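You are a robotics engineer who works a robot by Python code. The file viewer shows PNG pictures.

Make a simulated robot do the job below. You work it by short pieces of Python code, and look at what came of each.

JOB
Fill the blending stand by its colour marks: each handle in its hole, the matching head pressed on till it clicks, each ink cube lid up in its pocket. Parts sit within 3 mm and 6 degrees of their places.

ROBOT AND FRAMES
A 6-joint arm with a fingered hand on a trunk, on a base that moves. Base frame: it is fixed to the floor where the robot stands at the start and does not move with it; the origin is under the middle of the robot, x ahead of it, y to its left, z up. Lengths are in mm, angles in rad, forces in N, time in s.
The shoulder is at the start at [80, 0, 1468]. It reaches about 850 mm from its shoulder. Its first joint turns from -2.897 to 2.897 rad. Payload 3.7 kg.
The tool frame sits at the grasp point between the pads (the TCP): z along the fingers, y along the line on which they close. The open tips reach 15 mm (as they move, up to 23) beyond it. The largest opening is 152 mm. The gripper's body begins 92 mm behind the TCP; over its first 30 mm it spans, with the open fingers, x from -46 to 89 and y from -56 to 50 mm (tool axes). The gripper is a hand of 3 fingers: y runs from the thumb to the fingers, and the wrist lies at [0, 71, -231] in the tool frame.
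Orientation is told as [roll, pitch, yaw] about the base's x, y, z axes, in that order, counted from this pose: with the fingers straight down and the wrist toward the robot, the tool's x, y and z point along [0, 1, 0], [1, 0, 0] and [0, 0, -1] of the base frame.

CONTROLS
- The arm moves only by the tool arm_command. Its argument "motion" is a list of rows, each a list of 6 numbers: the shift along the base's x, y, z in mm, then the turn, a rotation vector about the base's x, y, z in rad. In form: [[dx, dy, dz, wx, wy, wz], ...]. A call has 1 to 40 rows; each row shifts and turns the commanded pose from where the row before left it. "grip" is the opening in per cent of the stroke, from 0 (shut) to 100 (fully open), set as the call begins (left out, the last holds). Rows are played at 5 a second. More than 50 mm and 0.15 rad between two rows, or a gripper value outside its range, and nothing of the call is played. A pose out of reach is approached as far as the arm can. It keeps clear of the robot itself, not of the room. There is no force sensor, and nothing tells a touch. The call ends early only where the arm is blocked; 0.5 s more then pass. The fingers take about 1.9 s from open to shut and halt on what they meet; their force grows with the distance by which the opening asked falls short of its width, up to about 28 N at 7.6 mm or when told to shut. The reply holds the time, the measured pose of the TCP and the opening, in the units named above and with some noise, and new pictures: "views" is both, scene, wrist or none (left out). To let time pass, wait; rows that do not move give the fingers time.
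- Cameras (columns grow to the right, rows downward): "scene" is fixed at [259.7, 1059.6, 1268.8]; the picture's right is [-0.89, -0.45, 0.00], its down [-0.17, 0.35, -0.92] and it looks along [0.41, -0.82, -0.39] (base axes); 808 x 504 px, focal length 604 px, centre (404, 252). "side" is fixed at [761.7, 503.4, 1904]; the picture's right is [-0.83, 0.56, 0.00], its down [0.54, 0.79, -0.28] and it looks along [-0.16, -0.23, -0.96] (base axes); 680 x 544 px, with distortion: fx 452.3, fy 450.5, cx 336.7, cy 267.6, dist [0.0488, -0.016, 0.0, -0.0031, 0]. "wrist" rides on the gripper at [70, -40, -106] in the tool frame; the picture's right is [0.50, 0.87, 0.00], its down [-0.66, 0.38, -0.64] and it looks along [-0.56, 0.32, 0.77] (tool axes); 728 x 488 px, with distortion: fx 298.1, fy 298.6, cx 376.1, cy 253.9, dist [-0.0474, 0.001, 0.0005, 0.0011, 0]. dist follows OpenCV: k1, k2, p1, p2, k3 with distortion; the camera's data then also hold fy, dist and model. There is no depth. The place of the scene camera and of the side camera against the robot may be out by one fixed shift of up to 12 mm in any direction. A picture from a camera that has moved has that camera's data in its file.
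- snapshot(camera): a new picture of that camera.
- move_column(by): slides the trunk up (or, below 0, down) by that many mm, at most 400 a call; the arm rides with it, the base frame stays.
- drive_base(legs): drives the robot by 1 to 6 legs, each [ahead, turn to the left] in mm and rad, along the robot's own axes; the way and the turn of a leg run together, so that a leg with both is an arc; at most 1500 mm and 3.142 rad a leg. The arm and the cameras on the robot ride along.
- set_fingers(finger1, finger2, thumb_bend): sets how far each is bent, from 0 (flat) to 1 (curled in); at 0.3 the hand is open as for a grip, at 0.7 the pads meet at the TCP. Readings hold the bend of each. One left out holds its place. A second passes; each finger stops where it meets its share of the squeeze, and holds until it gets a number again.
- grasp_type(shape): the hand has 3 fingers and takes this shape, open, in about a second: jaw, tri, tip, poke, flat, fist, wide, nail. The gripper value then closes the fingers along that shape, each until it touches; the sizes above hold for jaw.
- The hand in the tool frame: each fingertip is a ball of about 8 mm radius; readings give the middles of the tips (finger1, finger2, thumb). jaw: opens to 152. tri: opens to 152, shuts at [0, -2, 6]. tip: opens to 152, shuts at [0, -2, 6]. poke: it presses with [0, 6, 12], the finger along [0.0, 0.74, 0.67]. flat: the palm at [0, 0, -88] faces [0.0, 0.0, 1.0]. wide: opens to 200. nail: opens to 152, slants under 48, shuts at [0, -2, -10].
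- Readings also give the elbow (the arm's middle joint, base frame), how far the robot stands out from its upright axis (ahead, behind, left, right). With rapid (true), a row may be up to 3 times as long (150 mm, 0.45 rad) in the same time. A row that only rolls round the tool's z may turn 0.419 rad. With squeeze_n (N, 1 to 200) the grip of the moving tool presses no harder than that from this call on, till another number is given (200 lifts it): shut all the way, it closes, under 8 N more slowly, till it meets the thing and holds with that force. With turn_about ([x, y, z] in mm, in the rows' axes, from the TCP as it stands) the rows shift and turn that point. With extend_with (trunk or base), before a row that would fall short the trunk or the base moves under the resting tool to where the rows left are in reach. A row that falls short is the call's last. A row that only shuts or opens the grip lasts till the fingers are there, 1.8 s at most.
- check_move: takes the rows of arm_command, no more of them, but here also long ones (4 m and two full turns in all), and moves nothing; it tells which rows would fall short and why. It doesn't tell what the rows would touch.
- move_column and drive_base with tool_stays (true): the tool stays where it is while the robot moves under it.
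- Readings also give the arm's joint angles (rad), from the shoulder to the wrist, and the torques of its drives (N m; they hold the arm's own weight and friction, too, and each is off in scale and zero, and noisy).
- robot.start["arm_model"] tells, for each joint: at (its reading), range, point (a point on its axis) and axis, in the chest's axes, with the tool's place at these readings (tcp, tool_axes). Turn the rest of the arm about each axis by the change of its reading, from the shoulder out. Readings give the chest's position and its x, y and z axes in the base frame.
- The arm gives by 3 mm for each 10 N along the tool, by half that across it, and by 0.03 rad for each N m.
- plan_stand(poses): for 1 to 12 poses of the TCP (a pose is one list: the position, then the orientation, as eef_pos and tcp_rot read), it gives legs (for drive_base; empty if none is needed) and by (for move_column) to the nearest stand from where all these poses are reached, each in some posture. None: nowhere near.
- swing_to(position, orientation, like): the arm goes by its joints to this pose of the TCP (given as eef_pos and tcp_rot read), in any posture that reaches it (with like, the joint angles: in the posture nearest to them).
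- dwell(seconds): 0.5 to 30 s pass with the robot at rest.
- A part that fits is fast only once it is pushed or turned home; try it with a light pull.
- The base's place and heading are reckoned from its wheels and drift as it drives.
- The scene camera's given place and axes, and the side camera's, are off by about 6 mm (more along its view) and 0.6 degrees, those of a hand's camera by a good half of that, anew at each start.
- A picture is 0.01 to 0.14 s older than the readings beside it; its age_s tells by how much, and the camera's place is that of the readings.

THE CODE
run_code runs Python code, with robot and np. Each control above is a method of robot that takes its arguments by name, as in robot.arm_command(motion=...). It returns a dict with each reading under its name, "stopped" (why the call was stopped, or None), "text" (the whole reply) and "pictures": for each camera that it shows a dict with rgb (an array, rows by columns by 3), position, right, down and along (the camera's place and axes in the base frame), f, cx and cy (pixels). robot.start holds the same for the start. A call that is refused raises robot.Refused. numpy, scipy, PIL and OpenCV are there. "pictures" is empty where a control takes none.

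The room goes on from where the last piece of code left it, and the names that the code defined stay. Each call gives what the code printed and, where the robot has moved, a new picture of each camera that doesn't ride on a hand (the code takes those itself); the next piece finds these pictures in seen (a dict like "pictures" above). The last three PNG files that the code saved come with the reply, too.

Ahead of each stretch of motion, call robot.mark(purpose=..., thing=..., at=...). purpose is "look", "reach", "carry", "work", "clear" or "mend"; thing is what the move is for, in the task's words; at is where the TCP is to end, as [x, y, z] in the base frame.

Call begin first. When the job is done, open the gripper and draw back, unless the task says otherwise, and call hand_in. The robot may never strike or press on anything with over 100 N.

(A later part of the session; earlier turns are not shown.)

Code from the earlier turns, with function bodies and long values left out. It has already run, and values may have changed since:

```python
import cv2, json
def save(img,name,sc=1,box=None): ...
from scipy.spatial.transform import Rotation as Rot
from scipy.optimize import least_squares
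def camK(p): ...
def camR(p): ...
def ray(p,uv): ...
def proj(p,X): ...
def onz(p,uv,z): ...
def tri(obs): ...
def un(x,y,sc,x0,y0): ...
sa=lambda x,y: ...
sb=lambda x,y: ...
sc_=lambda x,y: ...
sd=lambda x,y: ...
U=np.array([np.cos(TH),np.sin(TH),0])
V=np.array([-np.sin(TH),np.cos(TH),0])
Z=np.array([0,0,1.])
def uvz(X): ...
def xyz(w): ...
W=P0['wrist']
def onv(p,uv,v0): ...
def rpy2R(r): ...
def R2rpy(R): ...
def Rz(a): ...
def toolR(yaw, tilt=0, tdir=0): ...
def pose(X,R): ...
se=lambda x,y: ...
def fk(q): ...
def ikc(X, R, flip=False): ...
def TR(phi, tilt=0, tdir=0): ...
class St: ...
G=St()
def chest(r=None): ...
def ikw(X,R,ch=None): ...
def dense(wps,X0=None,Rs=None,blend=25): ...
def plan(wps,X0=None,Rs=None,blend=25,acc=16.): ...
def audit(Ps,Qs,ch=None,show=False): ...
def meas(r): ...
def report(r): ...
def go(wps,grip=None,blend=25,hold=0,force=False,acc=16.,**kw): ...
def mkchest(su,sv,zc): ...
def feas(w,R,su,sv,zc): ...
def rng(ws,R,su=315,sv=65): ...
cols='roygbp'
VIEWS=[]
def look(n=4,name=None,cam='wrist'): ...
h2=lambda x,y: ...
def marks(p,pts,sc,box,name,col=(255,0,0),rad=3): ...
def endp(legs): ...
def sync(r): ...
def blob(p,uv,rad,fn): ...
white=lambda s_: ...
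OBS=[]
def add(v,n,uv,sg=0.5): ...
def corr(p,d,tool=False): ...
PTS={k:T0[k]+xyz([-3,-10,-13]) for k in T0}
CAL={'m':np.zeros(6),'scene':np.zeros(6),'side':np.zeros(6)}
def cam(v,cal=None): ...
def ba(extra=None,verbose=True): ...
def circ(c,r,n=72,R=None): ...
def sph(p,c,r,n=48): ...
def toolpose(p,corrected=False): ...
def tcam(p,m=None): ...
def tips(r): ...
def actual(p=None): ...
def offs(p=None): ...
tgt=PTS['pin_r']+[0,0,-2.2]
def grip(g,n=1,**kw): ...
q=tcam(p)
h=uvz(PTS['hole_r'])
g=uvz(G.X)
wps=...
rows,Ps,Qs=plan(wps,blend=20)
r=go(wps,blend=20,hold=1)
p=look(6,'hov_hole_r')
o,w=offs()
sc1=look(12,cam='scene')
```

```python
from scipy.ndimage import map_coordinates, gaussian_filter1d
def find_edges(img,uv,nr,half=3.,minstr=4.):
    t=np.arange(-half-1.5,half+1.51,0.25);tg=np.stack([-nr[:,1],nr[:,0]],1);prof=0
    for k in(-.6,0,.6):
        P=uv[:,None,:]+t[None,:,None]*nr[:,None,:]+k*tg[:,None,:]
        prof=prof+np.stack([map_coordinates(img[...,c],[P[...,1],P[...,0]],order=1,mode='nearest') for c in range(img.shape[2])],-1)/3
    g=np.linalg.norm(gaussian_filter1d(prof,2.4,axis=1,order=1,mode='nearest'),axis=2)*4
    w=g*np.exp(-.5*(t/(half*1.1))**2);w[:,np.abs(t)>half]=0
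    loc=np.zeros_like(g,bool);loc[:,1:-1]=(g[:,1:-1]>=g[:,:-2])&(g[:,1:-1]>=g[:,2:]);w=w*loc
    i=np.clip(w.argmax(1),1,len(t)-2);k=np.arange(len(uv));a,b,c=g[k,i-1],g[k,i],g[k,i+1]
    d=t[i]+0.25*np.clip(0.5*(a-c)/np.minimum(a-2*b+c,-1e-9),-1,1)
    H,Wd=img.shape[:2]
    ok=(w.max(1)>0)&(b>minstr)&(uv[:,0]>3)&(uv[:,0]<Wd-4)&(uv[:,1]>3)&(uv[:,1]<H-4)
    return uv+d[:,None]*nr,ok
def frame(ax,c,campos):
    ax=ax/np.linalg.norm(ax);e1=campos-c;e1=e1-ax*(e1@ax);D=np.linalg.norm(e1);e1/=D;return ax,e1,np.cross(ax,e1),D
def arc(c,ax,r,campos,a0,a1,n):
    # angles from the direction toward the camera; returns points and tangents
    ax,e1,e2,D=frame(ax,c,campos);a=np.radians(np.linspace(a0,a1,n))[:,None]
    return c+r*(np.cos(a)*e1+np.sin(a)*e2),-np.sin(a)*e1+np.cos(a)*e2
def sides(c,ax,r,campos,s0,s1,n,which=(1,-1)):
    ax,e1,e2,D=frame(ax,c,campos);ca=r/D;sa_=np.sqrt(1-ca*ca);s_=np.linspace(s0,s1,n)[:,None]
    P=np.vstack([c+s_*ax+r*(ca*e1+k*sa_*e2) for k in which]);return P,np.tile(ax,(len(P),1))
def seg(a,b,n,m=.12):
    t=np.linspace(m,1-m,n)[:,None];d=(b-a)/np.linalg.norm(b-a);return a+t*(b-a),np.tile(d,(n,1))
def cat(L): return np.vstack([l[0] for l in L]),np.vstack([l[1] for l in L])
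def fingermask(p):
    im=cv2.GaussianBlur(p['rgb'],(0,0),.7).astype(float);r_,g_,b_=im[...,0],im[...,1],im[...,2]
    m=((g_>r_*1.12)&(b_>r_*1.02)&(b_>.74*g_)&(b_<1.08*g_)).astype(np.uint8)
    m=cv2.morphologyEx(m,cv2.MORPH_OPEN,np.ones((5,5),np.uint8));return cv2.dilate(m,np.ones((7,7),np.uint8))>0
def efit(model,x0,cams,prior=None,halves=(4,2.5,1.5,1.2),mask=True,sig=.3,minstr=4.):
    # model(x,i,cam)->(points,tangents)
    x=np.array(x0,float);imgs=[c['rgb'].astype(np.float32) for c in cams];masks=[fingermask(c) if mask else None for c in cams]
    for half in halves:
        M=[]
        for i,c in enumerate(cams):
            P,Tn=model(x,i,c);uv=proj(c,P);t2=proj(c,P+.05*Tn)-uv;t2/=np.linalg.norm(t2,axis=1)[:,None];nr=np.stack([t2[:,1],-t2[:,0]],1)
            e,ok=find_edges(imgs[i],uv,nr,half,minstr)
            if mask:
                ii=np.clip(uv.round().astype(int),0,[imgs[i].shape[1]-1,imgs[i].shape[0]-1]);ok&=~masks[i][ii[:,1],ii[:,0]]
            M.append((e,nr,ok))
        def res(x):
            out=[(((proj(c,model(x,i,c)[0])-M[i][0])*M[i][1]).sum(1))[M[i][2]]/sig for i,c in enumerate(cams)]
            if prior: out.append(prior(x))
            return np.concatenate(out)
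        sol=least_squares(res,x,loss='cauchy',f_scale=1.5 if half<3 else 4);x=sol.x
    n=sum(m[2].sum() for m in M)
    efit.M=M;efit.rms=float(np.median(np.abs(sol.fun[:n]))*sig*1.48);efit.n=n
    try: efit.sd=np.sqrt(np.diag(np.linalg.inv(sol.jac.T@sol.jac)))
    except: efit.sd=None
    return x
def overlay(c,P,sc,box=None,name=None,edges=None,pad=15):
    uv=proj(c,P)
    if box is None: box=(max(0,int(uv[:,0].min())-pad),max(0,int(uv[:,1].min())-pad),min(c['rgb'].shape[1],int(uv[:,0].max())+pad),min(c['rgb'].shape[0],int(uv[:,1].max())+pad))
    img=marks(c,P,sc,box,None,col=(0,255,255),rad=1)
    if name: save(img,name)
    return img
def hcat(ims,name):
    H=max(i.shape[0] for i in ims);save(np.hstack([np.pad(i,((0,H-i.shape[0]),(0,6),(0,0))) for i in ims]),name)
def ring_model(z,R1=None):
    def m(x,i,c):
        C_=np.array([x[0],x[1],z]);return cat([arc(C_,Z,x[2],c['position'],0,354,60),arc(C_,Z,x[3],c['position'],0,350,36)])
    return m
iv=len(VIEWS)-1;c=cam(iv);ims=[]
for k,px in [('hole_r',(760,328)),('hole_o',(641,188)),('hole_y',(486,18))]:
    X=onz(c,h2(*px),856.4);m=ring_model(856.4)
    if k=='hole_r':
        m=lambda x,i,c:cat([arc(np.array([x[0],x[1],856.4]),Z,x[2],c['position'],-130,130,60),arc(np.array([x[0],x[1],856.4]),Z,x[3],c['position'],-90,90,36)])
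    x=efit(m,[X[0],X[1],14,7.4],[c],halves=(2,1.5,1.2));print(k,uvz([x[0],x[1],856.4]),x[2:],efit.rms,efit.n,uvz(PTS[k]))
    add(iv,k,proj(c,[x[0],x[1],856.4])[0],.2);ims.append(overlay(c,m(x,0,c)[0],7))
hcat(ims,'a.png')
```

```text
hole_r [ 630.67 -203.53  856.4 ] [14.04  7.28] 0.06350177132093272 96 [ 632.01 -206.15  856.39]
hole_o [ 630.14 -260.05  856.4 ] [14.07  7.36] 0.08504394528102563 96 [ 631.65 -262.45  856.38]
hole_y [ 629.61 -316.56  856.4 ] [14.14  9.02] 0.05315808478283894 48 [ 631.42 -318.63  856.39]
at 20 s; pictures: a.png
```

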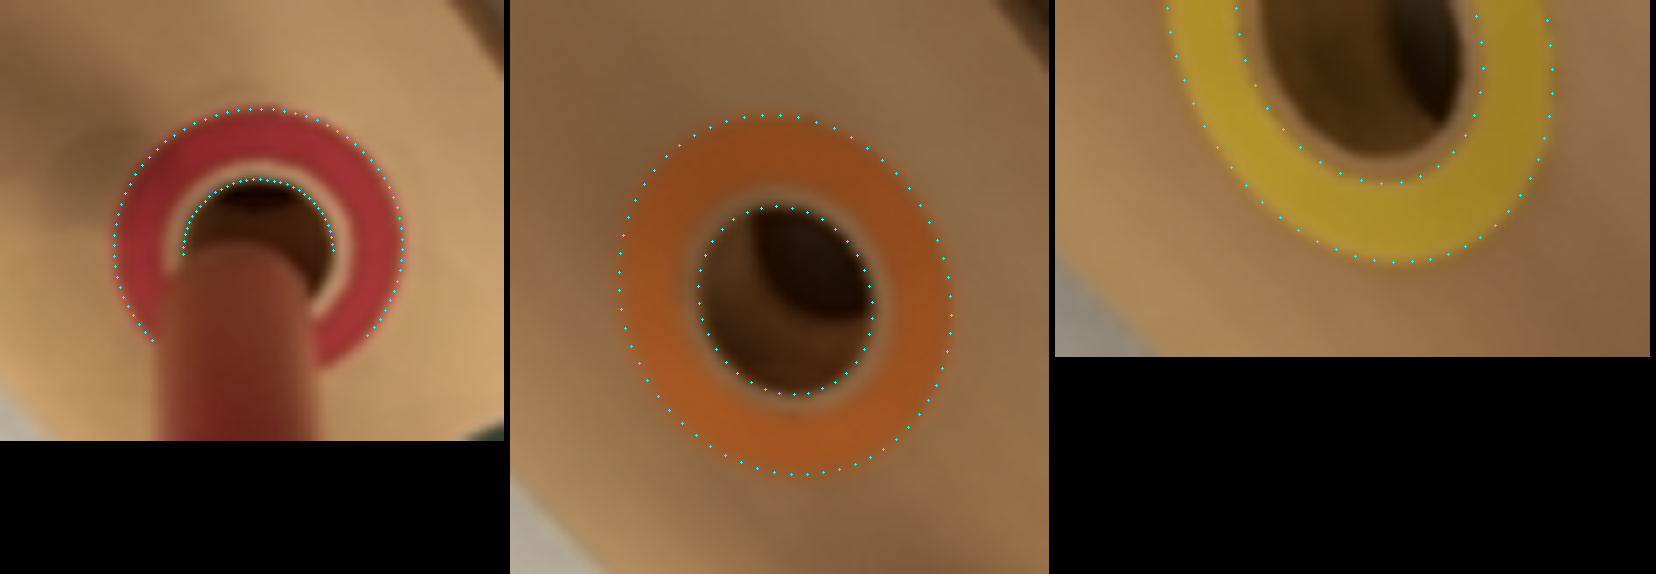

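```python
def drop(v,n): OBS[:]=[o for o in OBS if not(o[0]==v and o[1]==n)]
ring1=lambda z:(lambda x,i,c:arc(np.array([x[0],x[1],z]),Z,x[2],c['position'],0,354,60))
for v in ('side',0):
    c=cam(v)
    for k in cols:
        k='hole_'+k;X=PTS[k]
        if v==0 and k=='hole_p': continue
        x=efit(ring1(X[2]),[X[0],X[1],14],[c],halves=(1.2,1,1),mask=False,minstr=2);drop(v,k);add(v,k,proj(c,[x[0],x[1],X[2]])[0],.2);print(v,k,x-[X[0],X[1],0],efit.rms)
HD=dict(Rd=15.,rp=4.1,hp=6.,rs=6.5,L=68.)
def handle_top(C_,ax,cp,Rd=None,rp=None,hp=None):
    Rd=Rd or HD['Rd'];rp=rp or HD['rp'];hp=hp or HD['hp']
    return [arc(C_,ax,Rd,cp,100,260,48),arc(C_,ax,Rd,cp,-50,50,20),arc(C_+hp*ax,ax,rp,cp,95,265,16)]
ims=[]
for v,k in [(2,'p'),(2,'g'),(3,'r'),(3,'p'),(4,'r')]:
    c=cam(v);X=PTS['pin_'+k]
    m=lambda x,i,c:cat(handle_top(np.array([x[0],x[1],X[2]-6]),Z,c['position'],x[2],x[3],x[4]))
    x=efit(m,[X[0],X[1],15,4.1,6],[c],halves=(1.5,1.2,1));print(v,k,uvz([x[0],x[1],0]),x[2:],efit.rms);ims.append(overlay(c,m(x,0,c)[0],5,pad=5))
    drop(v,'pin_'+k);add(v,'pin_'+k,proj(c,[x[0],x[1],X[2]])[0],.2)
hcat(ims,'a.png')
add(6,'pin_y',h2(504,825),.7);add(6,'pin_b',h2(590,860),.7);add(6,'cube_o',h2(621,660),.8);add(6,'cube_r',h2(956,762),.8);add(6,'st_fl',h2(1062,203),.8);add(6,'st_bl2',un(1032,463,6,270,100),.5)
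PTS['st_bl2']=xyz([604,-170,857]);add('scene','st_bl2',un(660,797,10,385,170),.7)
drop('side','st_bl');drop('scene','st_bl');drop('side','st_br');drop('scene','st_br')
ba()
```

```text
side hole_r [ 0.4  -0.34 14.03] 0.06213140297199405
side hole_o [ 0.57  0.06 14.72] 0.09157969918725159
side hole_y [-0.01 -0.43 14.04] 0.05266088324742647
side hole_g [ 0.04  0.23 14.19] 0.05374837440446505
side hole_b [ 0.24 -0.01 14.12] 0.05984277645945826
side hole_p [ 0.31 -0.11 14.11] 0.07350451685251608
0 hole_r [ 0.1   0.88 13.82] 0.05546928408844449
0 hole_o [ 0.25  0.88 14.07] 0.08812852233622982
0 hole_y [ 0.07  0.58 14.08] 0.06388906024362316
0 hole_g [ 0.31  0.76 13.88] 0.05890047785101774
0 hole_b [ 0.57  0.15 13.89] 0.06659241545572986
2 p [948.28 137.72   0.  ] [15.04  3.92  5.04] 0.062111199130812374
2 g [948.58 208.45   0.  ] [15.13  3.84  5.29] 0.09047950381972912
3 r [947.81  66.83   0.  ] [15.61  3.83  7.16] 0.3206227791474239
3 p [947.67 138.72   0.  ] [15.11  3.98  4.94] 0.11857138682890486
4 r [948.06  66.85   0.  ] [15.58  3.9   7.69] 0.377429971561345
cost 20.0985246514727 258
m [-1.89  0.39  0.25  1.92  0.57  4.46] [1.96 2.1  2.13 2.12 2.91 2.93]
scene [  0.47   4.07 -10.06   2.02 -12.11  -3.98] [2.89 2.73 3.07 1.46 3.34 2.1 ]
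side [-7.19 -5.98  3.2   1.92 -0.68 -8.27] [4.38 4.39 4.13 3.9  3.98 3.39]
0 [ 3.96 -6.2  -6.24  1.76  2.94 -6.32] [2.36 1.78 1.76 3.21 4.28 3.27]
1 [ 0.46  0.26  0.26  0.02 -0.11 -2.16] [1.35 1.56 1.17 3.22 2.74 2.55]
2 [-0.45 -0.18  0.32 -0.56  0.17 -0.03] [0.53 0.5  0.54 1.4  1.35 1.35]
3 [ 0.26  0.14 -0.45  1.25 -0.17  0.03] [0.43 0.43 0.55 1.43 1.33 1.36]
4 [ 0.16  0.22  0.01  0.18 -0.13 -0.01] [0.43 0.44 0.6  1.47 1.46 1.5 ]
6 [-0.13 -0.13  0.14 -0.65  0.15  0.78] [0.59 0.56 0.55 1.38 1.39 1.38]
brd1 [ 617.42 -123.72  824.37] [1.71 1.67 2.74]
brd2 [619.24 336.32 824.37] [1.48 1.36 2.74]
brd3 [1059.8   335.16  824.37] [2.28 2.34 2.74]
brd4 [1057.57 -125.59  824.37] [2.81 2.4  2.74]
cube_b [715.35 311.12 848.  ] [1.53 1.43 2.68]
cube_g [1008.24   95.29  847.99] [2.28 2.07 2.68]
cube_o [819.77 -99.59 847.98] [1.99 1.77 2.68]
cube_p [663.55 178.06 847.99] [1.4  1.29 2.68]
cube_r [727.77 129.09 848.  ] [1.41 1.3  2.68]
cube_y [1026.42   14.28  847.98] [2.27 2.01 2.68]
hole_b [ 630.3  -428.66  857.76] [2.48 2.41 2.69]
hole_g [ 630.92 -372.57  857.77] [2.29 2.2  2.69]
hole_o [ 632.11 -260.28  857.75] [1.92 1.8  2.68]
hole_p [ 629.74 -484.82  857.76] [2.68 2.69 2.69]
hole_r [ 632.61 -204.19  857.77] [1.76 1.64 2.68]
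hole_y [ 631.53 -316.35  857.77] [2.1  1.99 2.68]
pin_b [948.95  -1.26 898.71] [2.01 1.75 2.59]
pin_g [949.48 209.98 898.65] [1.86 1.78 2.59]
pin_o [949.91 280.21 898.67] [1.88 1.87 2.59]
pin_p [949.1  139.66 898.75] [1.87 1.75 2.59]
pin_r [949.16  68.25 898.64] [1.91 1.71 2.59]
pin_y [948.69 -71.39 898.69] [2.19 1.87 2.59]
st_bl2 [ 605.11 -169.24  856.62] [1.66 1.68 2.88]
st_fl [ 532.5  -168.01  836.43] [1.64 1.62 2.87]
st_fr [ 528.15 -517.62  836.7 ] [2.86 3.59 3.54]
res 3 pin_g [-0.2   0.67]
at 20 s; pictures: a.png
```

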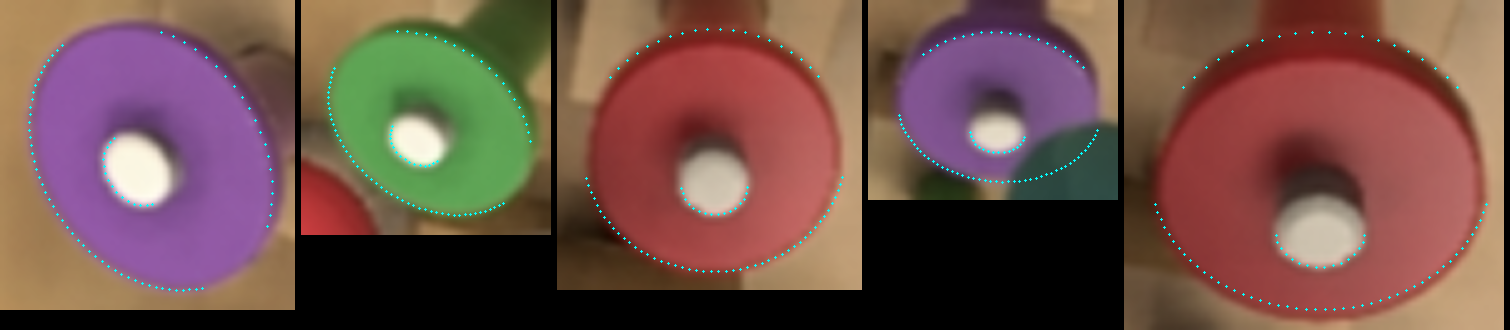

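```python
HD.update(rp=3.95,hp=5.,t=4.)
def handle_top(C_,ax,cp,t=None):
    Rd,rp,hp=HD['Rd'],HD['rp'],HD['hp'];t=t or HD['t']
    return [arc(C_,ax,Rd,cp,100,260,48),arc(C_,ax,Rd,cp,-40,40,16),arc(C_-t*ax,ax,Rd,cp,-75,-35,8),arc(C_-t*ax,ax,Rd,cp,35,75,8),arc(C_+hp*ax,ax,rp,cp,95,265,16)]
ims=[]
for v,k,px in [(2,'p',None),(2,'g',None),(3,'r',un(643,573,6,270,90)),(3,'p',None),(4,'r',un(642,740,6,270,120))]:
    c=cam(v);X=PTS['pin_'+k]
    if px is not None: X=onz(c,px,X[2])
    m=lambda x,i,c:cat(handle_top(x[:3]-5*Z,Z,c['position'],x[3]))
    x=efit(m,list(X)+[4],[c],halves=(1.2,1,1),prior=lambda x:np.array([(x[3]-4)/1.]));print(v,k,uvz(x),x[3:],efit.rms);ims.append(overlay(c,m(x,0,c)[0],5,pad=5))
    drop(v,'pin_'+k);add(v,'pin_'+k,proj(c,x[:3])[0],.2)
hcat(ims,'a.png')
TP=np.vstack([tips(32.6),tips(84)]);TP0=proj(tcam(W,np.zeros(6)),TP)
def extra(cal,P):
    e=((proj(tcam(W,cal['m']),TP)-TP0)/[.8,2.]).ravel()
    return e
ba(extra)
```

```text
Traceback (most recent call last):
  File "code25", line 11, in <module>
    x=efit(m,list(X)+[4],[c],halves=(1.2,1,1),prior=lambda x:np.array([(x[3]-4)/1.]));print(v,k,uvz(x),x[3:],efit.rms);ims.append(overlay(c,m(x,0,c)[0],5,pad=5))
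                                                                                                ~~~^^^
  File "code4", line 4, in uvz
    def uvz(X): X=np.array(X,float); return np.array([X@U,X@V,X[2]])
                                                      ~^~
ValueError: matmul: Input operand 1 has a mismatch in its core dimension 0, with gufunc signature (n?,k),(k,m?)->(n?,m?) (size 3 is different from 4)
at 20 s; pictures: none, as the robot has not moved
```

```python
def uvz(X): X=np.array(X,float)[:3]; return np.array([X@U,X@V,X[2]])
ims=[]
for v,k,px in [(2,'p',None),(2,'g',None),(3,'r',un(643,573,6,270,90)),(3,'p',None),(4,'r',un(642,740,6,270,120))]:
    c=cam(v);X=PTS['pin_'+k]
    if px is not None: X=onz(c,px,X[2])
    m=lambda x,i,c:cat(handle_top(x[:3]-5*Z,Z,c['position'],x[3]))
    x=efit(m,list(X)+[4],[c],halves=(1.2,1,1),prior=lambda x:np.array([(x[3]-4)/1.]));print(v,k,uvz(x),x[3:],efit.rms);ims.append(overlay(c,m(x,0,c)[0],5,pad=5))
    drop(v,'pin_'+k);add(v,'pin_'+k,proj(c,x[:3])[0],.2)
hcat(ims,'a.png')
TP=np.vstack([tips(32.6),tips(84)]);TP0=proj(tcam(W,np.zeros(6)),TP)
def extra(cal,P):
    e=((proj(tcam(W,cal['m']),TP)-TP0)/[.8,2.]).ravel()
    return e
ba(extra)
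```

```text
2 p [949.15 139.66 897.49] [4.44] 0.09010550328058724
2 g [949.11 209.33 898.93] [4.31] 0.11786119583876102
3 r [948.61  70.38 895.44] [5.91] 0.27482540634419866
3 p [949.3  139.39 898.29] [4.74] 0.15988974914330792
4 r [948.49  70.88 897.05] [5.5] 0.1785413410388669
cost 17.499052755808556 270
m [ 0.42 -0.06 -0.01  0.71  2.44  2.74] [0.4  0.45 0.33 2.04 2.36 2.04]
scene [ -0.44   3.81  -7.53   2.27 -14.92  -4.43] [2.21 1.52 2.06 1.45 2.24 1.82]
side [ -7.    -5.71   6.38   0.44  -1.29 -10.92] [4.12 4.2  1.77 3.88 3.85 2.17]
0 [ 4.12 -5.59 -5.06  2.24  2.77 -6.8 ] [2.21 1.73 1.3  3.18 4.28 3.23]
1 [ 0.46  0.14  0.63  0.55  0.02 -2.34] [1.34 1.51 1.08 3.22 2.75 2.54]
2 [-0.59  0.11  0.15 -0.25  0.48  0.45] [0.52 0.47 0.51 1.35 1.35 1.36]
3 [ 0.35  0.43 -0.28  1.11 -0.34 -0.15] [0.43 0.43 0.52 1.41 1.34 1.35]
4 [ 0.24 -0.23 -0.01 -0.19 -0.19 -0.01] [0.44 0.42 0.6  1.46 1.47 1.5 ]
6 [-0.23 -0.17  0.2  -0.56  0.36  0.67] [0.57 0.56 0.55 1.36 1.36 1.36]
brd1 [ 615.65 -123.39  824.44] [0.98 1.09 0.96]
brd2 [618.67 335.29 824.44] [1.31 1.08 0.96]
brd3 [1058.23  333.01  824.43] [1.07 1.21 0.96]
brd4 [1054.64 -126.34  824.44] [1.25 1.24 0.96]
cube_b [714.52 309.95 848.03] [1.16 0.97 0.88]
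cube_g [1006.08   94.03  848.02] [1.04 1.06 0.88]
cube_o [817.59 -99.83 848.01] [0.82 0.97 0.87]
cube_p [662.47 177.28 848.02] [1.06 0.98 0.88]
cube_r [726.35 128.2  848.03] [0.8  0.74 0.87]
cube_y [1024.15   13.13  848.01] [0.73 0.78 0.88]
hole_b [ 627.71 -427.68  857.87] [0.99 0.99 0.9 ]
hole_g [ 628.48 -371.69  857.88] [0.89 0.86 0.9 ]
hole_o [ 629.96 -259.61  857.86] [0.69 0.67 0.89]
hole_p [ 626.97 -483.7   857.87] [1.13 1.23 0.9 ]
hole_r [ 630.6  -203.64  857.88] [0.63 0.66 0.88]
hole_y [ 629.24 -315.6   857.88] [0.77 0.73 0.89]
pin_b [946.73  -2.12 898.53] [0.49 0.57 0.76]
pin_g [947.95 208.29 898.49] [0.63 0.75 0.76]
pin_o [948.51 278.53 898.51] [0.79 0.87 0.76]
pin_p [947.42 138.07 898.48] [0.54 0.63 0.75]
pin_r [946.97  67.87 898.52] [0.47 0.55 0.76]
pin_y [946.29 -72.01 898.51] [0.63 0.74 0.76]
st_bl2 [ 603.24 -168.7   856.75] [0.72 0.92 1.38]
st_fl [ 530.8  -167.32  836.66] [0.92 0.85 1.31]
st_fr [ 525.44 -516.31  836.74] [1.57 2.54 2.43]
at 20 s; pictures: a.png
```

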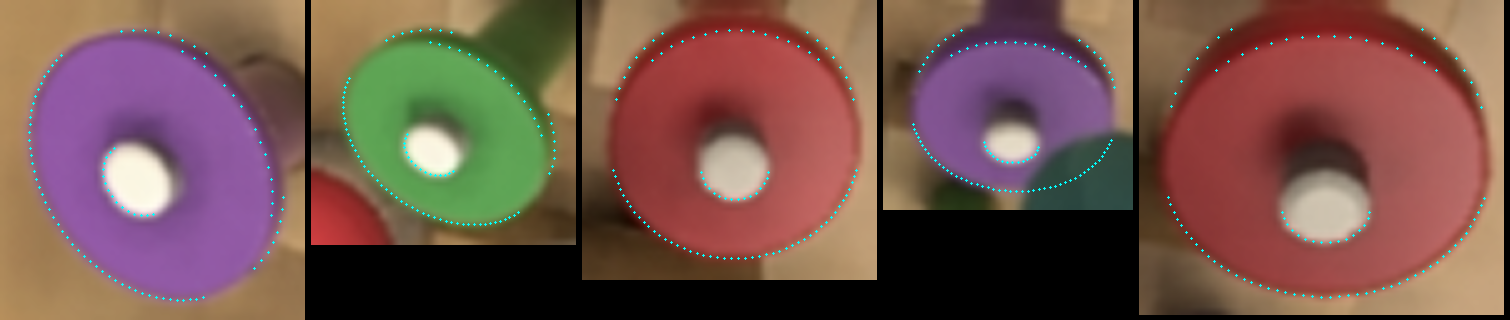

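```python
HD.update(t=5.,Rd=14.9)
def axis_of(x): a=x[3]*.01*U+x[4]*.01*V+Z; return a/np.linalg.norm(a)
def held_model(x,i,c):
    C_=x[:3];ax=axis_of(x);cp=c['position'];L=x[5];rs=x[6]
    if c['f']<400:
        return cat([arc(C_,ax,14.9,cp,95,150,14),arc(C_,ax,14.9,cp,210,265,14),arc(C_,ax,14.7,cp,-35,35,12),arc(C_+5*ax,ax,3.95,cp,95,265,14),sides(C_,ax,rs,cp,-L+3,-24,24),arc(C_-L*ax,ax,rs,cp,-75,75,24)])
    return cat([sides(C_,ax,rs,cp,-L+3,-22,14),arc(C_-L*ax,ax,rs,cp,-60,60,8)])
cw=cam(6);cs=corr(sc1,CAL['scene'])
Xa,Ra=actual(VIEWS[6])
x0=list(onz(cw,un(651,886,6,270,100),Xa[2]+3)-5*Z)+[0,0,68,6.5]
x=efit(held_model,x0,[cw],halves=(3,2,1.5,1.2),prior=lambda x:np.array([(x[5]-68)/2,(x[6]-6.5)/.5]));print(uvz(x),x[3:],efit.rms,efit.sd)
x=efit(held_model,x,[cw,cs],halves=(2,1.5,1.2),prior=lambda x:np.array([(x[5]-68)/2,(x[6]-6.5)/.5]));print(uvz(x),x[3:],efit.rms,efit.sd)
tip=x[:3]-x[5]*axis_of(x);print('tip',uvz(tip),'hole',uvz(PTS['hole_r']),'tcp',uvz(Xa))
hcat([overlay(cw,held_model(x,0,cw)[0],8),overlay(cs,np.vstack([held_model(x,1,cs)[0],circ(PTS['hole_r'],14,30),circ(x[:3],15,30),circ(x[:3]+5*Z,4,10)]),14,pad=6)],'a.png')
# hole depth from the orange hole's floor
ho=PTS['hole_o'];m=lambda x,i,c:arc(ho-x[0]*Z,Z,7.4,c['position'],135,225,20)
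for d0 in(22,26,30):
    xx=efit(m,[d0],[cw],halves=(3,2,1.5),minstr=1.5);print('depth',xx,efit.rms)
overlay(cw,np.vstack([m(xx,0,cw)[0],circ(ho,7.4,40)]),10,name='b.png')
```

```text
[ 631.2  -204.62  942.33] [ 1.03  3.87 65.37  6.55] 0.1983656284158052 [0.06 0.3  0.37 0.49 0.61 1.24 0.06]
[ 631.37 -204.41  942.02] [ 0.56  3.23 66.71  6.59] 0.203488319078302 [0.04 0.12 0.15 0.15 0.19 0.23 0.04]
tip [ 631.   -206.57  875.34] hole [ 630.6  -203.64  857.88] tcp [ 630.89 -206.52  944.28]
depth [27.49] 0.11892144562860775
depth [27.49] 0.1189228543773687
depth [27.49] 0.11892064786876771
at 20 s; pictures: a.png, b.png
```

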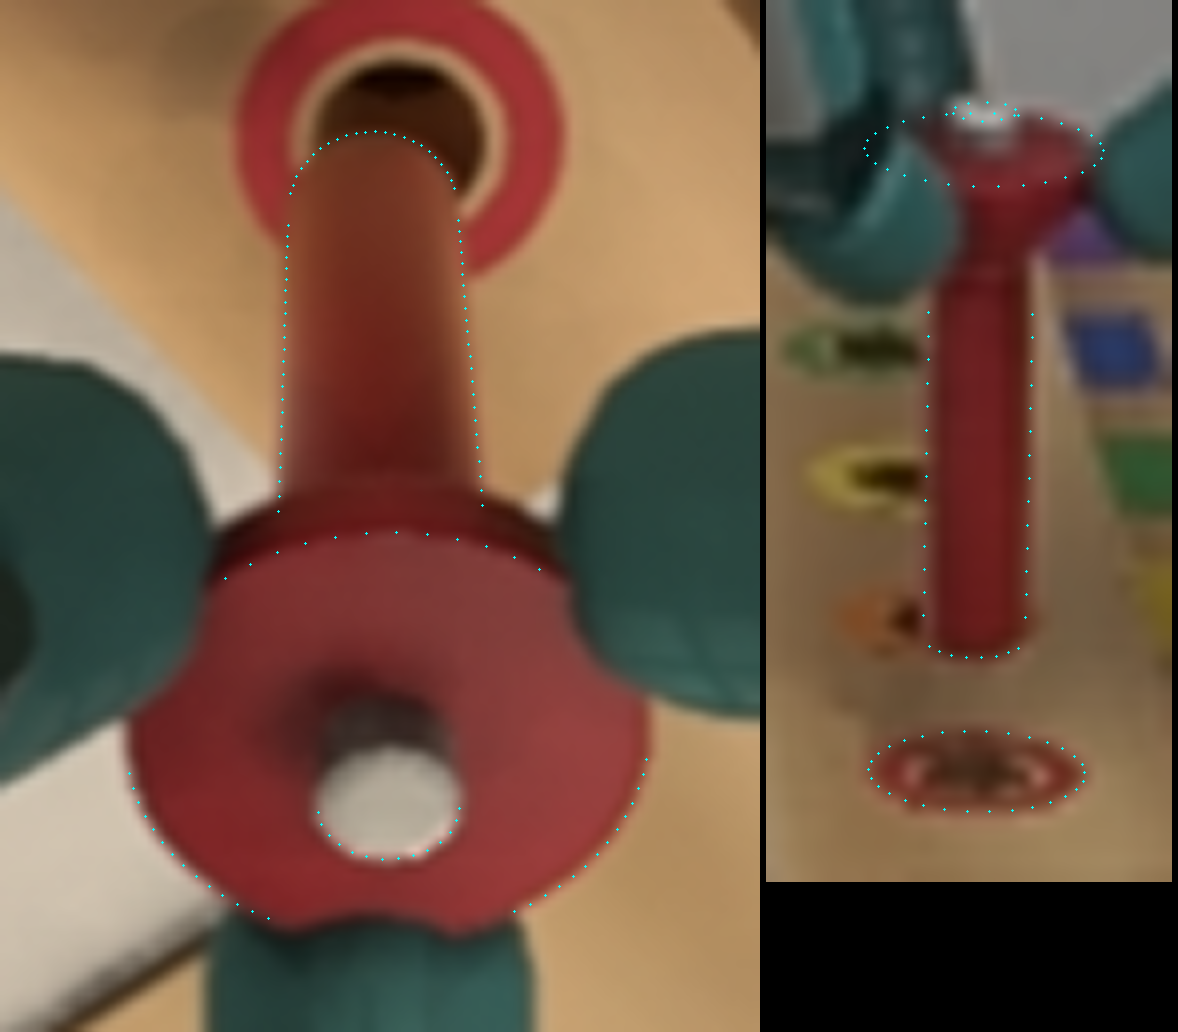

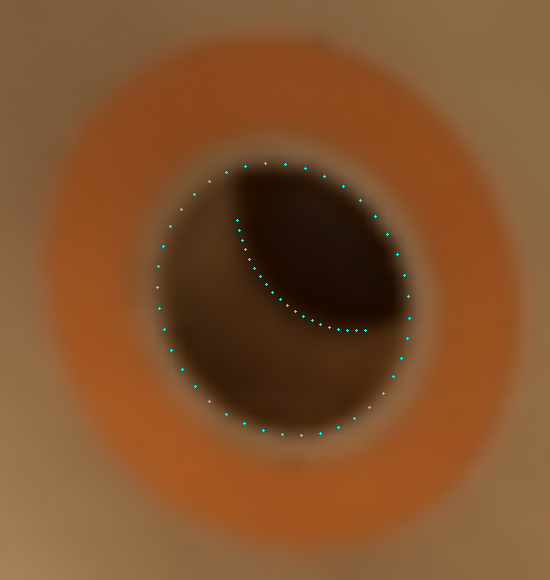

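```python
def rot_between(a,b):
    v=np.cross(a,b);s_=np.linalg.norm(v)
    return np.eye(3) if s_<1e-9 else Rot.from_rotvec(v/s_*np.arctan2(s_,a@b)).as_matrix()
def retarget(pt,dR,goal,Xa):
    # rigid move that turns by dR and brings the point pt to goal; returns the commanded pose
    Xn=goal+dR@(Xa-pt);return G.X+(Xn-Xa),dR@G.R
HD['L']=66.5;ZH=857.9
def fit_held(v,key,x0=None,sc=None,show='a.png'):
    cw=cam(v);Xa,Ra=actual(VIEWS[v])
    if x0 is None: x0=list(Xa-2.5*Z)+[0,0,HD['L'],6.55]
    pr=lambda x:np.array([(x[5]-HD['L'])/.05,(x[6]-6.55)/.1])
    x=efit(held_model,x0,[cw],halves=(5,3,2,1.5,1.2),prior=pr);r1=efit.rms
    H=PTS[key];m=lambda y,i,c:cat([arc(np.array([y[0],y[1],ZH]),Z,y[2],c['position'],-125,125,60)])
    y=efit(m,[H[0],H[1],14],[cw],halves=(3,2,1.5,1.2),prior=lambda y:np.array([(y[2]-14)/.05]),minstr=2);hole=np.array([y[0],y[1],ZH])
    tip=x[:3]-x[5]*axis_of(x);print('disc',uvz(x),'tilt%',x[3:5],'rms',round(r1,2),round(efit.rms,2),'tip',uvz(tip),'hole',uvz(hole),'tip-hole',uvz(tip-hole),'tcp',uvz(Xa))
    if show:
        ims=[overlay(cw,np.vstack([held_model(x,0,cw)[0],m(y,0,cw)[0]]),7)]
        if sc is not None:
            cs=corr(sc,CAL['scene']);ims.append(overlay(cs,np.vstack([held_model(x,1,cs)[0],circ(hole,14,30),circ(x[:3],15,30)]),14,pad=6))
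        hcat(ims,show)
    return x,tip,hole,Xa
dR=rot_between(axis_of(x),Z);Xn,Rn=retarget(tip,dR,np.array([*PTS['hole_r'][:2],ZH+3]),Xa)
r=go([(Xn,Rn,12)],hold=1)
p=look(6,'near_hole_r');sc1=look(12,cam='scene')
x,tip,hole,Xa=fit_held(len(VIEWS)-1,'hole_r',list(np.array([*PTS['hole_r'][:2],ZH+3+66.5]))+[0,0,66.5,6.55],sc1)
```

```text
t 20.7 stop None uvz [ 631.54 -205.29  931.5 ] err [0.31 0.16 0.97] rot err [ 0.11 -0.2   0.08] gap 26.9 chest z 1294.2
disc [ 630.55 -203.79  929.6 ] tilt% [1.79 2.86] rms 0.23 0.08 tip [ 629.36 -205.69  863.14] hole [ 631.48 -203.23  857.9 ] tip-hole [-2.12 -2.46  5.24] tcp [ 631.11 -205.12  929.95]
at 21 s; pictures: scene, side, a.png
```

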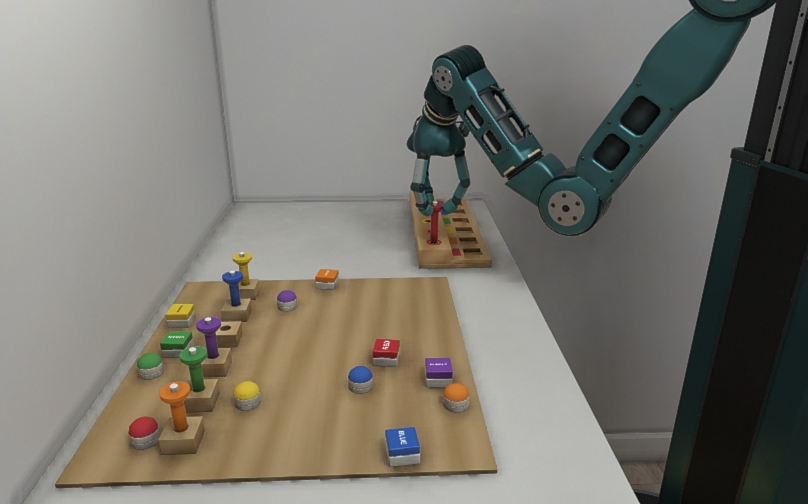

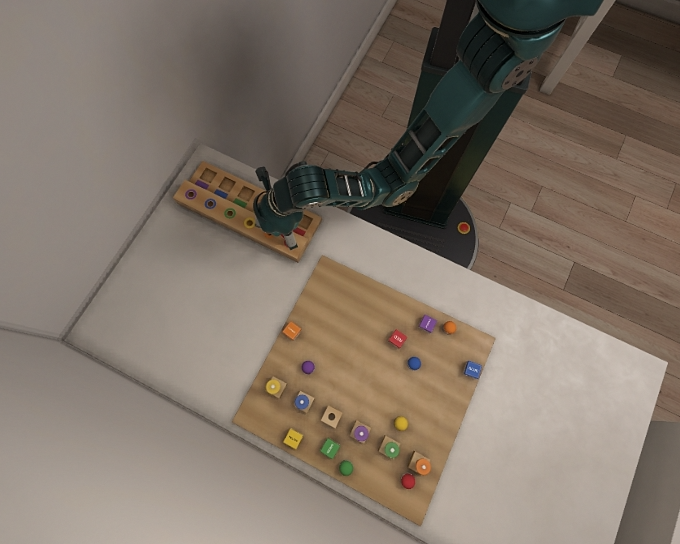

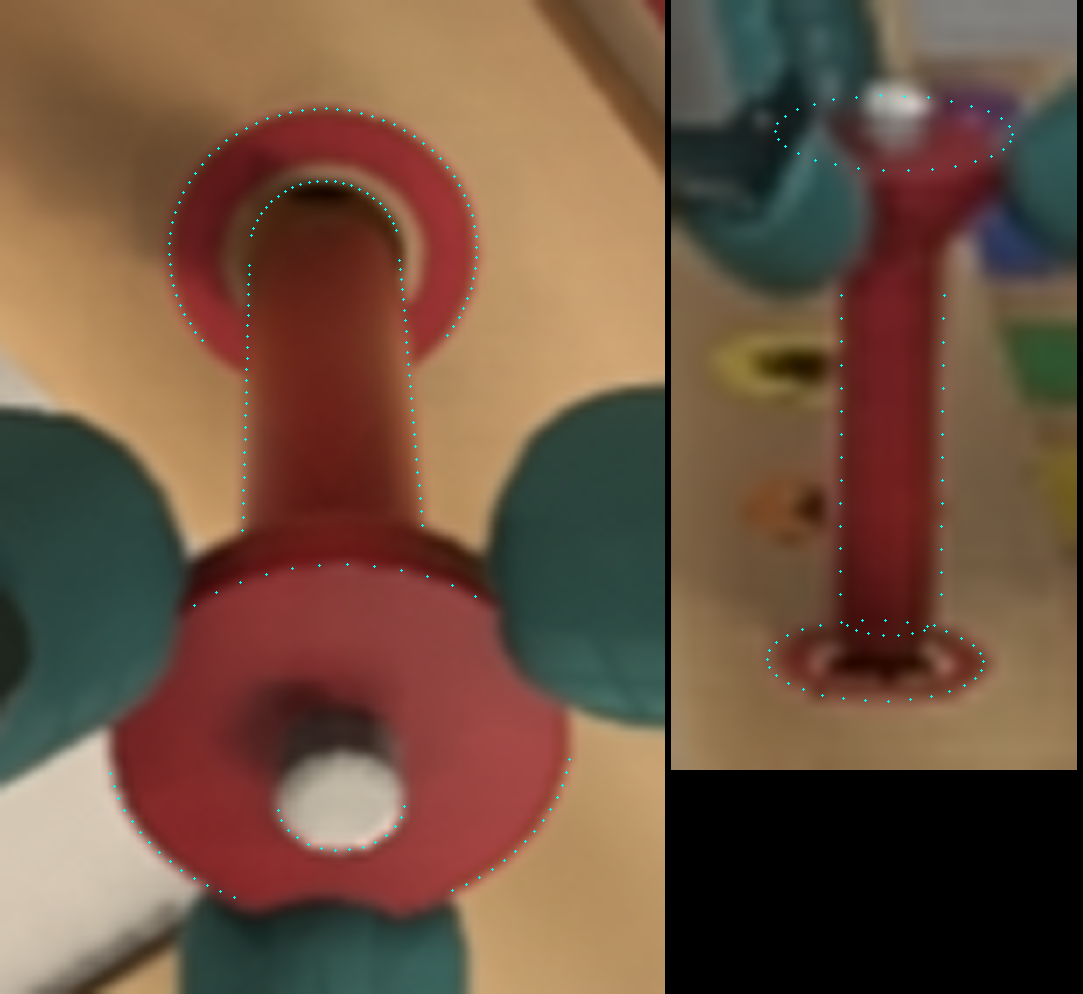

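```python
def carry_pose(x,v0,v1):
    c0,c1=cam(v0),cam(v1);M=camR(c1).T@camR(c0);P=c1['position']+M@(x[:3]-c0['position']);ax=M@axis_of(x)
    return np.array([*P,100*(ax@U)/ax[2],100*(ax@V)/ax[2],x[5],x[6]])
cw=cam(6);x6=efit(held_model,list(xyz([631.37,-204.41,942.02]))+[.56,3.23,66.7,6.59],[cw],halves=(1.5,1.2),prior=lambda x:np.array([(x[5]-66.5)/.05,(x[6]-6.55)/.1,(x[2]-942)/.2]));print(uvz(x6),x6[3:])
x7=carry_pose(x6,6,7);tip=x7[:3]-x7[5]*axis_of(x7);print(uvz(x7),x7[3:],'tip-hole',uvz(tip-hole))
cw=cam(7);cs=corr(sc1,CAL['scene'])
hcat([overlay(cw,np.vstack([held_model(x7,0,cw)[0],circ(hole,7.4,40)]),7),overlay(cs,np.vstack([held_model(x7,1,cs)[0],circ(hole,14,30),circ(x7[:3],15,30)]),14,pad=6)],'a.png')
```

```text
[ 631.36 -204.42  942.03] [ 0.61  3.33 66.5   6.59]
[ 631.43 -202.73  928.1 ] [-0.39 -0.14 66.5   6.59] tip-hole [0.21 0.59 3.7 ]
at 21 s; pictures: a.png
```

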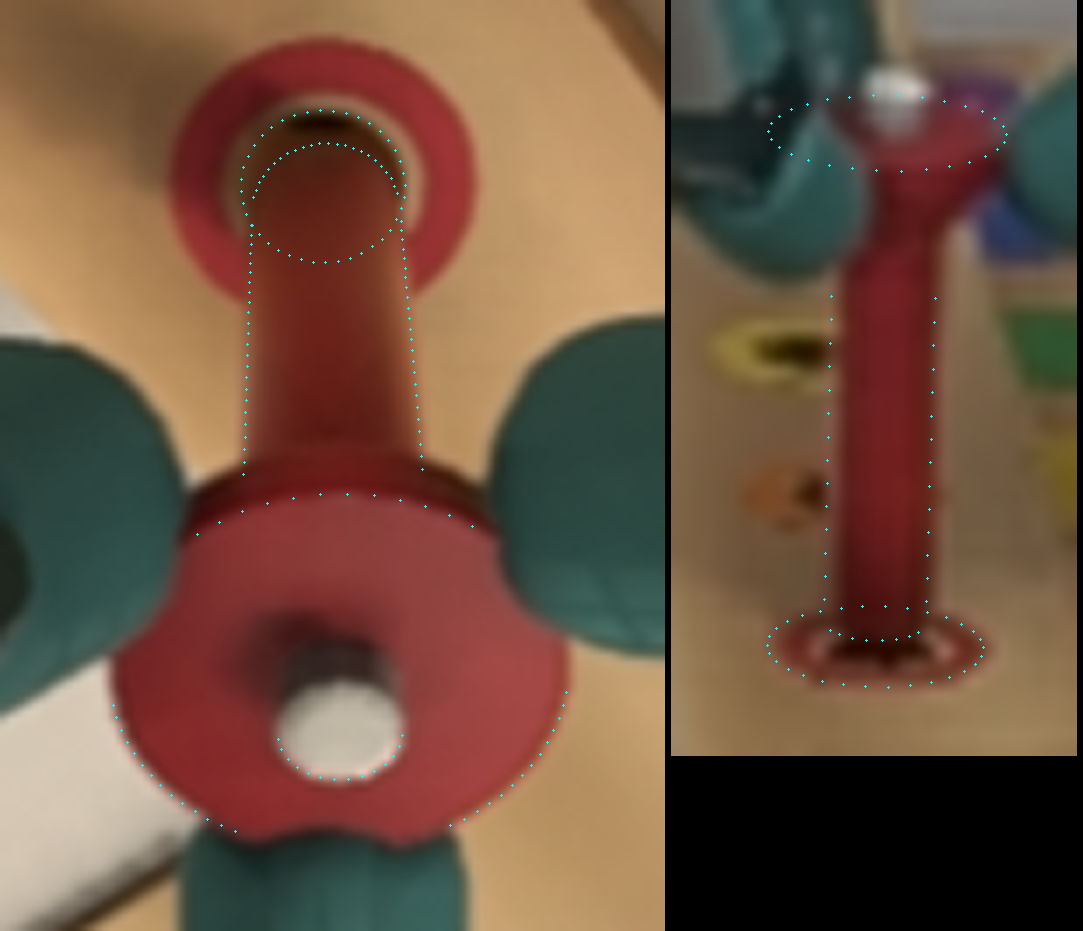

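```python
d=hole-tip
r=go([(G.X+[d[0]*.8,d[1]*.8,-2],None,6),(G.X+[d[0]*.8,d[1]*.8,d[2]-27.3],None,10)],blend=0,hold=1)
print(r['fingertips'],r['joint torques'],G.log[-2]['joint torques'])
p=look(4,'in_hole_r');sc1=look(8,cam='scene');v=len(VIEWS)-1
x8=carry_pose(x6,6,v);cw=cam(v);cs=corr(sc1,CAL['scene']);print(uvz(x8))
hcat([overlay(cw,np.vstack([held_model(x8,0,cw)[0],circ(hole,14,40)]),7),overlay(cs,np.vstack([held_model(x8,1,cs)[0],circ(hole,14,30),circ(x8[:3],15,30)]),14,pad=6)],'a.png')
```

```text
t 21.9 stop None uvz [ 630.16 -206.13  900.1 ] err [-0.9  -0.2   0.57] rot err [ 0.11 -0.2   0.08] gap 27.0 chest z 1294.2
[[17.8, 9.5, 5.4], [-17.2, 10.0, 5.3], [-0.2, -19.4, 5.0]] [0.37, 9.48, 0.05, 4.22, -0.29, 0.39, -0.02] [0.62, 10.37, -0.02, 4.09, -0.28, 0.34, -0.08]
[ 631.44 -204.33  897.95]
at 22 s; pictures: scene, side, a.png
```

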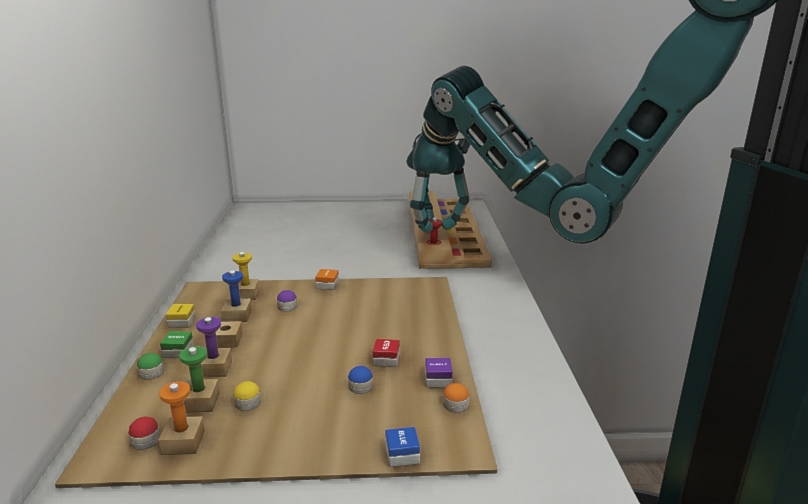

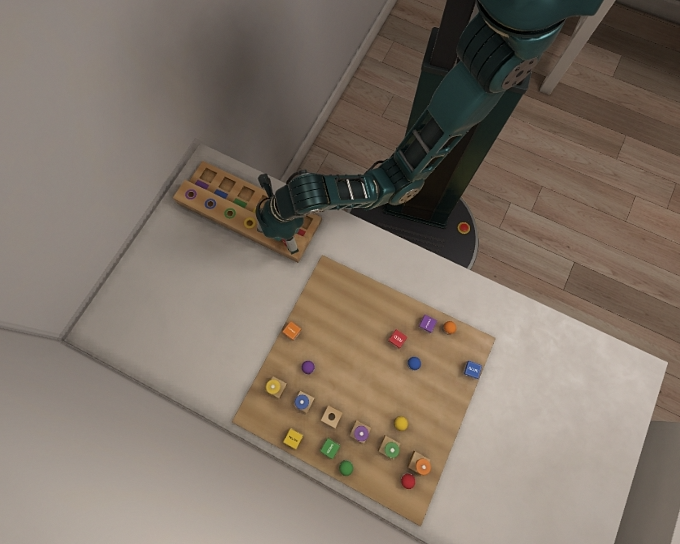

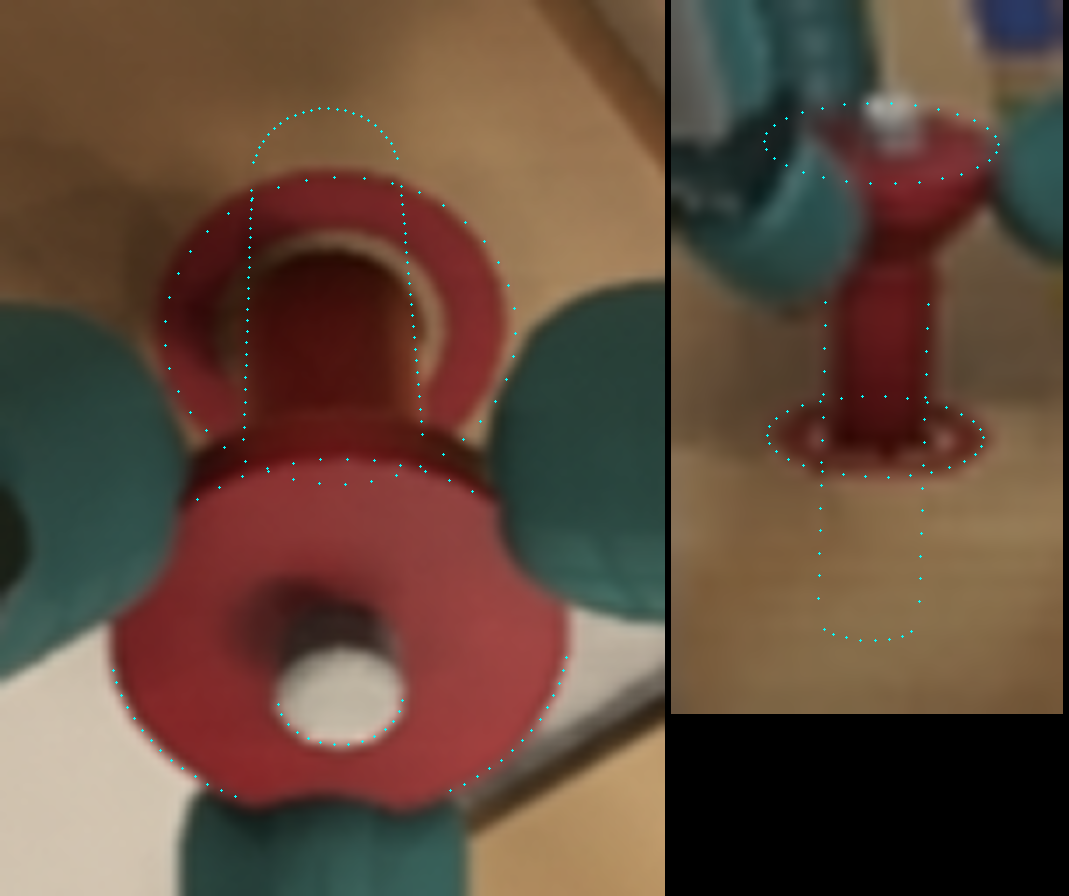

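```python
def shoulder():
    c,A=chest();return uvz(c+A@np.array([80,0,0]))
def adir(w): s_=shoulder();return np.degrees(np.arctan2(w[1]-s_[1],w[0]-s_[0]))
print(shoulder())
robot.mark(purpose='clear',thing='red handle',at=(G.X+[0,0,35]).tolist())
r=grip(30)
p=look(4,'rel_r');v=len(VIEWS)-1;cw=cam(v)
def fit_disc(v,X0,zfix=None,halves=(4,2.5,1.5,1.2)):
    c=cam(v)
    m=lambda x,i,c:cat([arc(x[:3],Z,14.9,c['position'],100,260,48),arc(x[:3],Z,14.7,c['position'],-35,35,12),arc(x[:3]+5*Z,Z,3.95,c['position'],95,265,16)])
    x=efit(m,X0,[c],halves=halves,prior=(lambda x:np.array([(x[2]-zfix)/.05])) if zfix else None);fit_disc.P=m(x,0,c)[0];return x
def fit_ring(v,H,span=125):
    c=cam(v);m=lambda y,i,c:arc(np.array([y[0],y[1],ZH]),Z,y[2],c['position'],-span,span,60)
    y=efit(m,[H[0],H[1],14],[c],halves=(3,2,1.5,1.2),prior=lambda y:np.array([(y[2]-14)/.05]),minstr=2);fit_ring.P=m(y,0,c)[0];return np.array([y[0],y[1],ZH])
d=fit_disc(v,hole+[0,0,39]);hh=fit_ring(v,hole,100);print(uvz(d),uvz(hh))
overlay(cw,np.vstack([fit_disc.P,fit_ring.P]),7,name='a.png',pad=30)
w=uvz(PTS['pin_o']);a=adir(w);g=uvz(G.X)
wps=[(xyz([g[0],g[1],g[2]+38]),None,30),(xyz([740,-90,975]),TR(135)),(xyz([900,190,1050]),TR(178,1,a)),(xyz([w[0],w[1],945+114]),TR(a+168,2,a))]
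rows,Ps,Qs=plan(wps,blend=30);print(len(rows),audit(Ps,Qs))
```

```text
[ 308.74   56.43 1294.21]
t 23.2 stop None uvz [ 630.16 -206.13  899.9 ] err [-0.9  -0.2   0.37] rot err [ 0.11 -0.2   0.08] gap 44.9 chest z 1294.2
[[26.4, 16.3, 6.1], [-27.1, 15.8, 6.4], [0.5, -29.1, 6.7]] [0.58, 0.58, 0.58]
[ 631.9  -203.93  897.77] [ 631.6  -204.28  857.9 ]
17 ([], 157, array([-0.18,  1.32,  0.  ,  0.54, -0.16, -1.15, -2.89]))
at 23 s; pictures: scene, side, a.png
```

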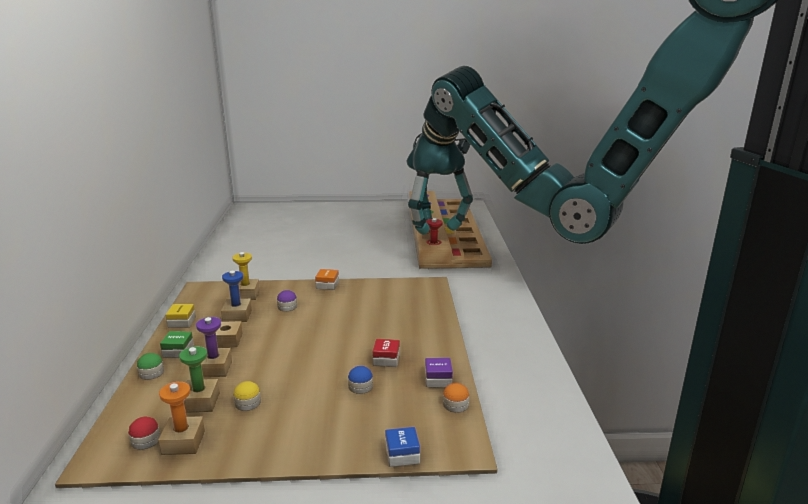

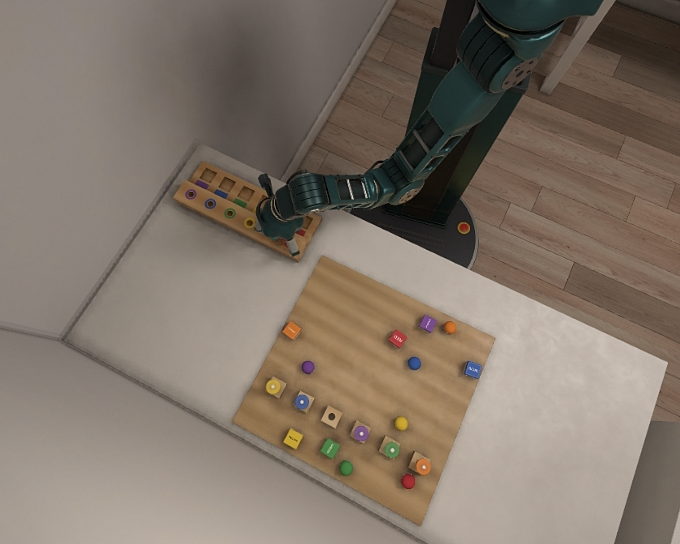

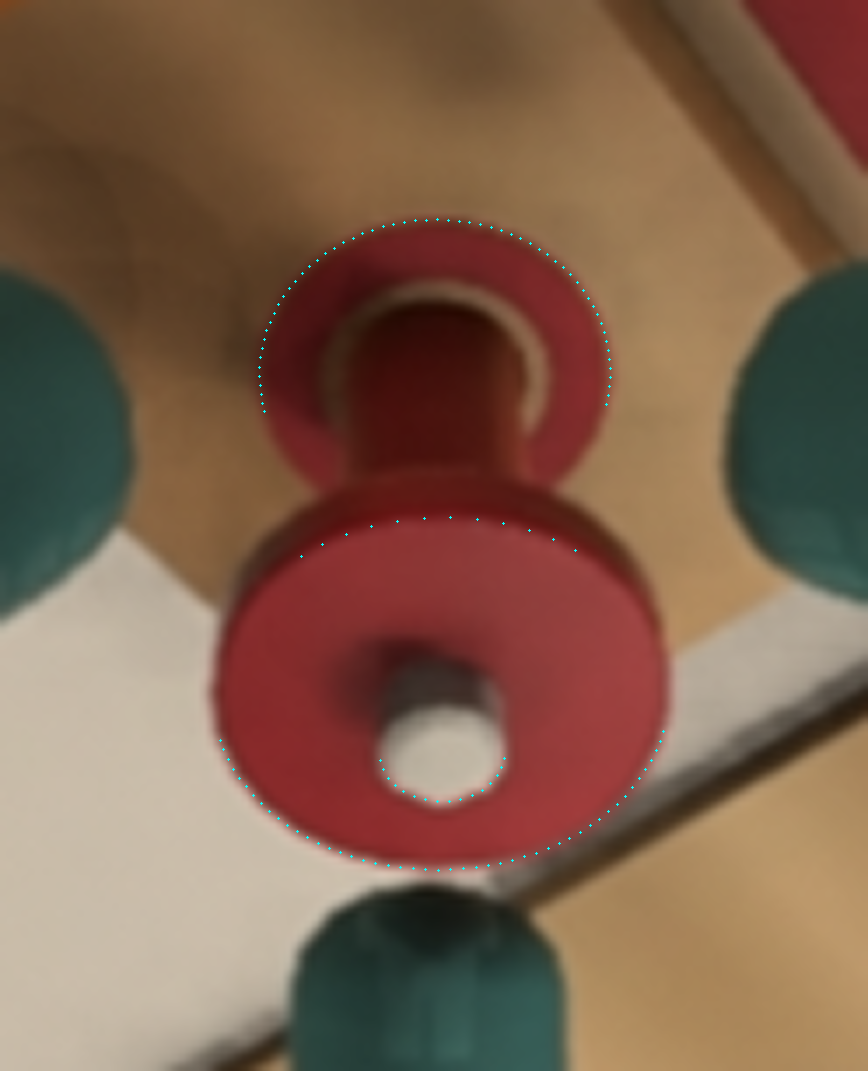

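```python
def column(by):
    r=robot.move_column(by=float(by));G.X=G.X+[0,0,r['chest position'][2]-G.last['chest position'][2]];G.last=r;G.log.append(r);report(r);print(r['chest position'],r['chest axes'][2])
    if r['stopped']: print(r['text'])
    return r
robot.mark(purpose='reach',thing='orange handle',at=(PTS['pin_o']-[0,0,2]).tolist())
r=go(wps,blend=30)
p=look(3,'way_o')
r=column(-114)
p=look(4,'hov_ho');v=len(VIEWS)-1;print([uvz(offs()[0]),np.degrees(offs()[1])])
d=fit_disc(v,PTS['pin_o']-5*Z,893.5);print(uvz(d),efit.rms,uvz(PTS['pin_o']))
overlay(cam(v),fit_disc.P,5,name='a.png',pad=70);save(p['rgb'],'b.png',2)
```

```text
t 27.2 stop None uvz [ 948.31  278.92 1060.9 ] err [-0.2   0.39  1.9 ] rot err [ 0.02 -0.05  0.03] gap 45.8 chest z 1294.1
t 29.3 stop None uvz [947.99 279.79 947.  ] err [-0.52  1.26  2.9 ] rot err [ 0.08 -0.14 -0.14] gap 45.8 chest z 1179.2
[181.5, 148.7, 1179.2] [-0.0001, -0.0001, 1.0]
[array([0.01, 0.26, 1.16]), array([ 0.09, -0.16, -0.  ])]
[947.63 277.   893.49] 0.18416402995115966 [948.51 278.53 898.51]
at 29 s; pictures: scene, side, a.png, b.png
```

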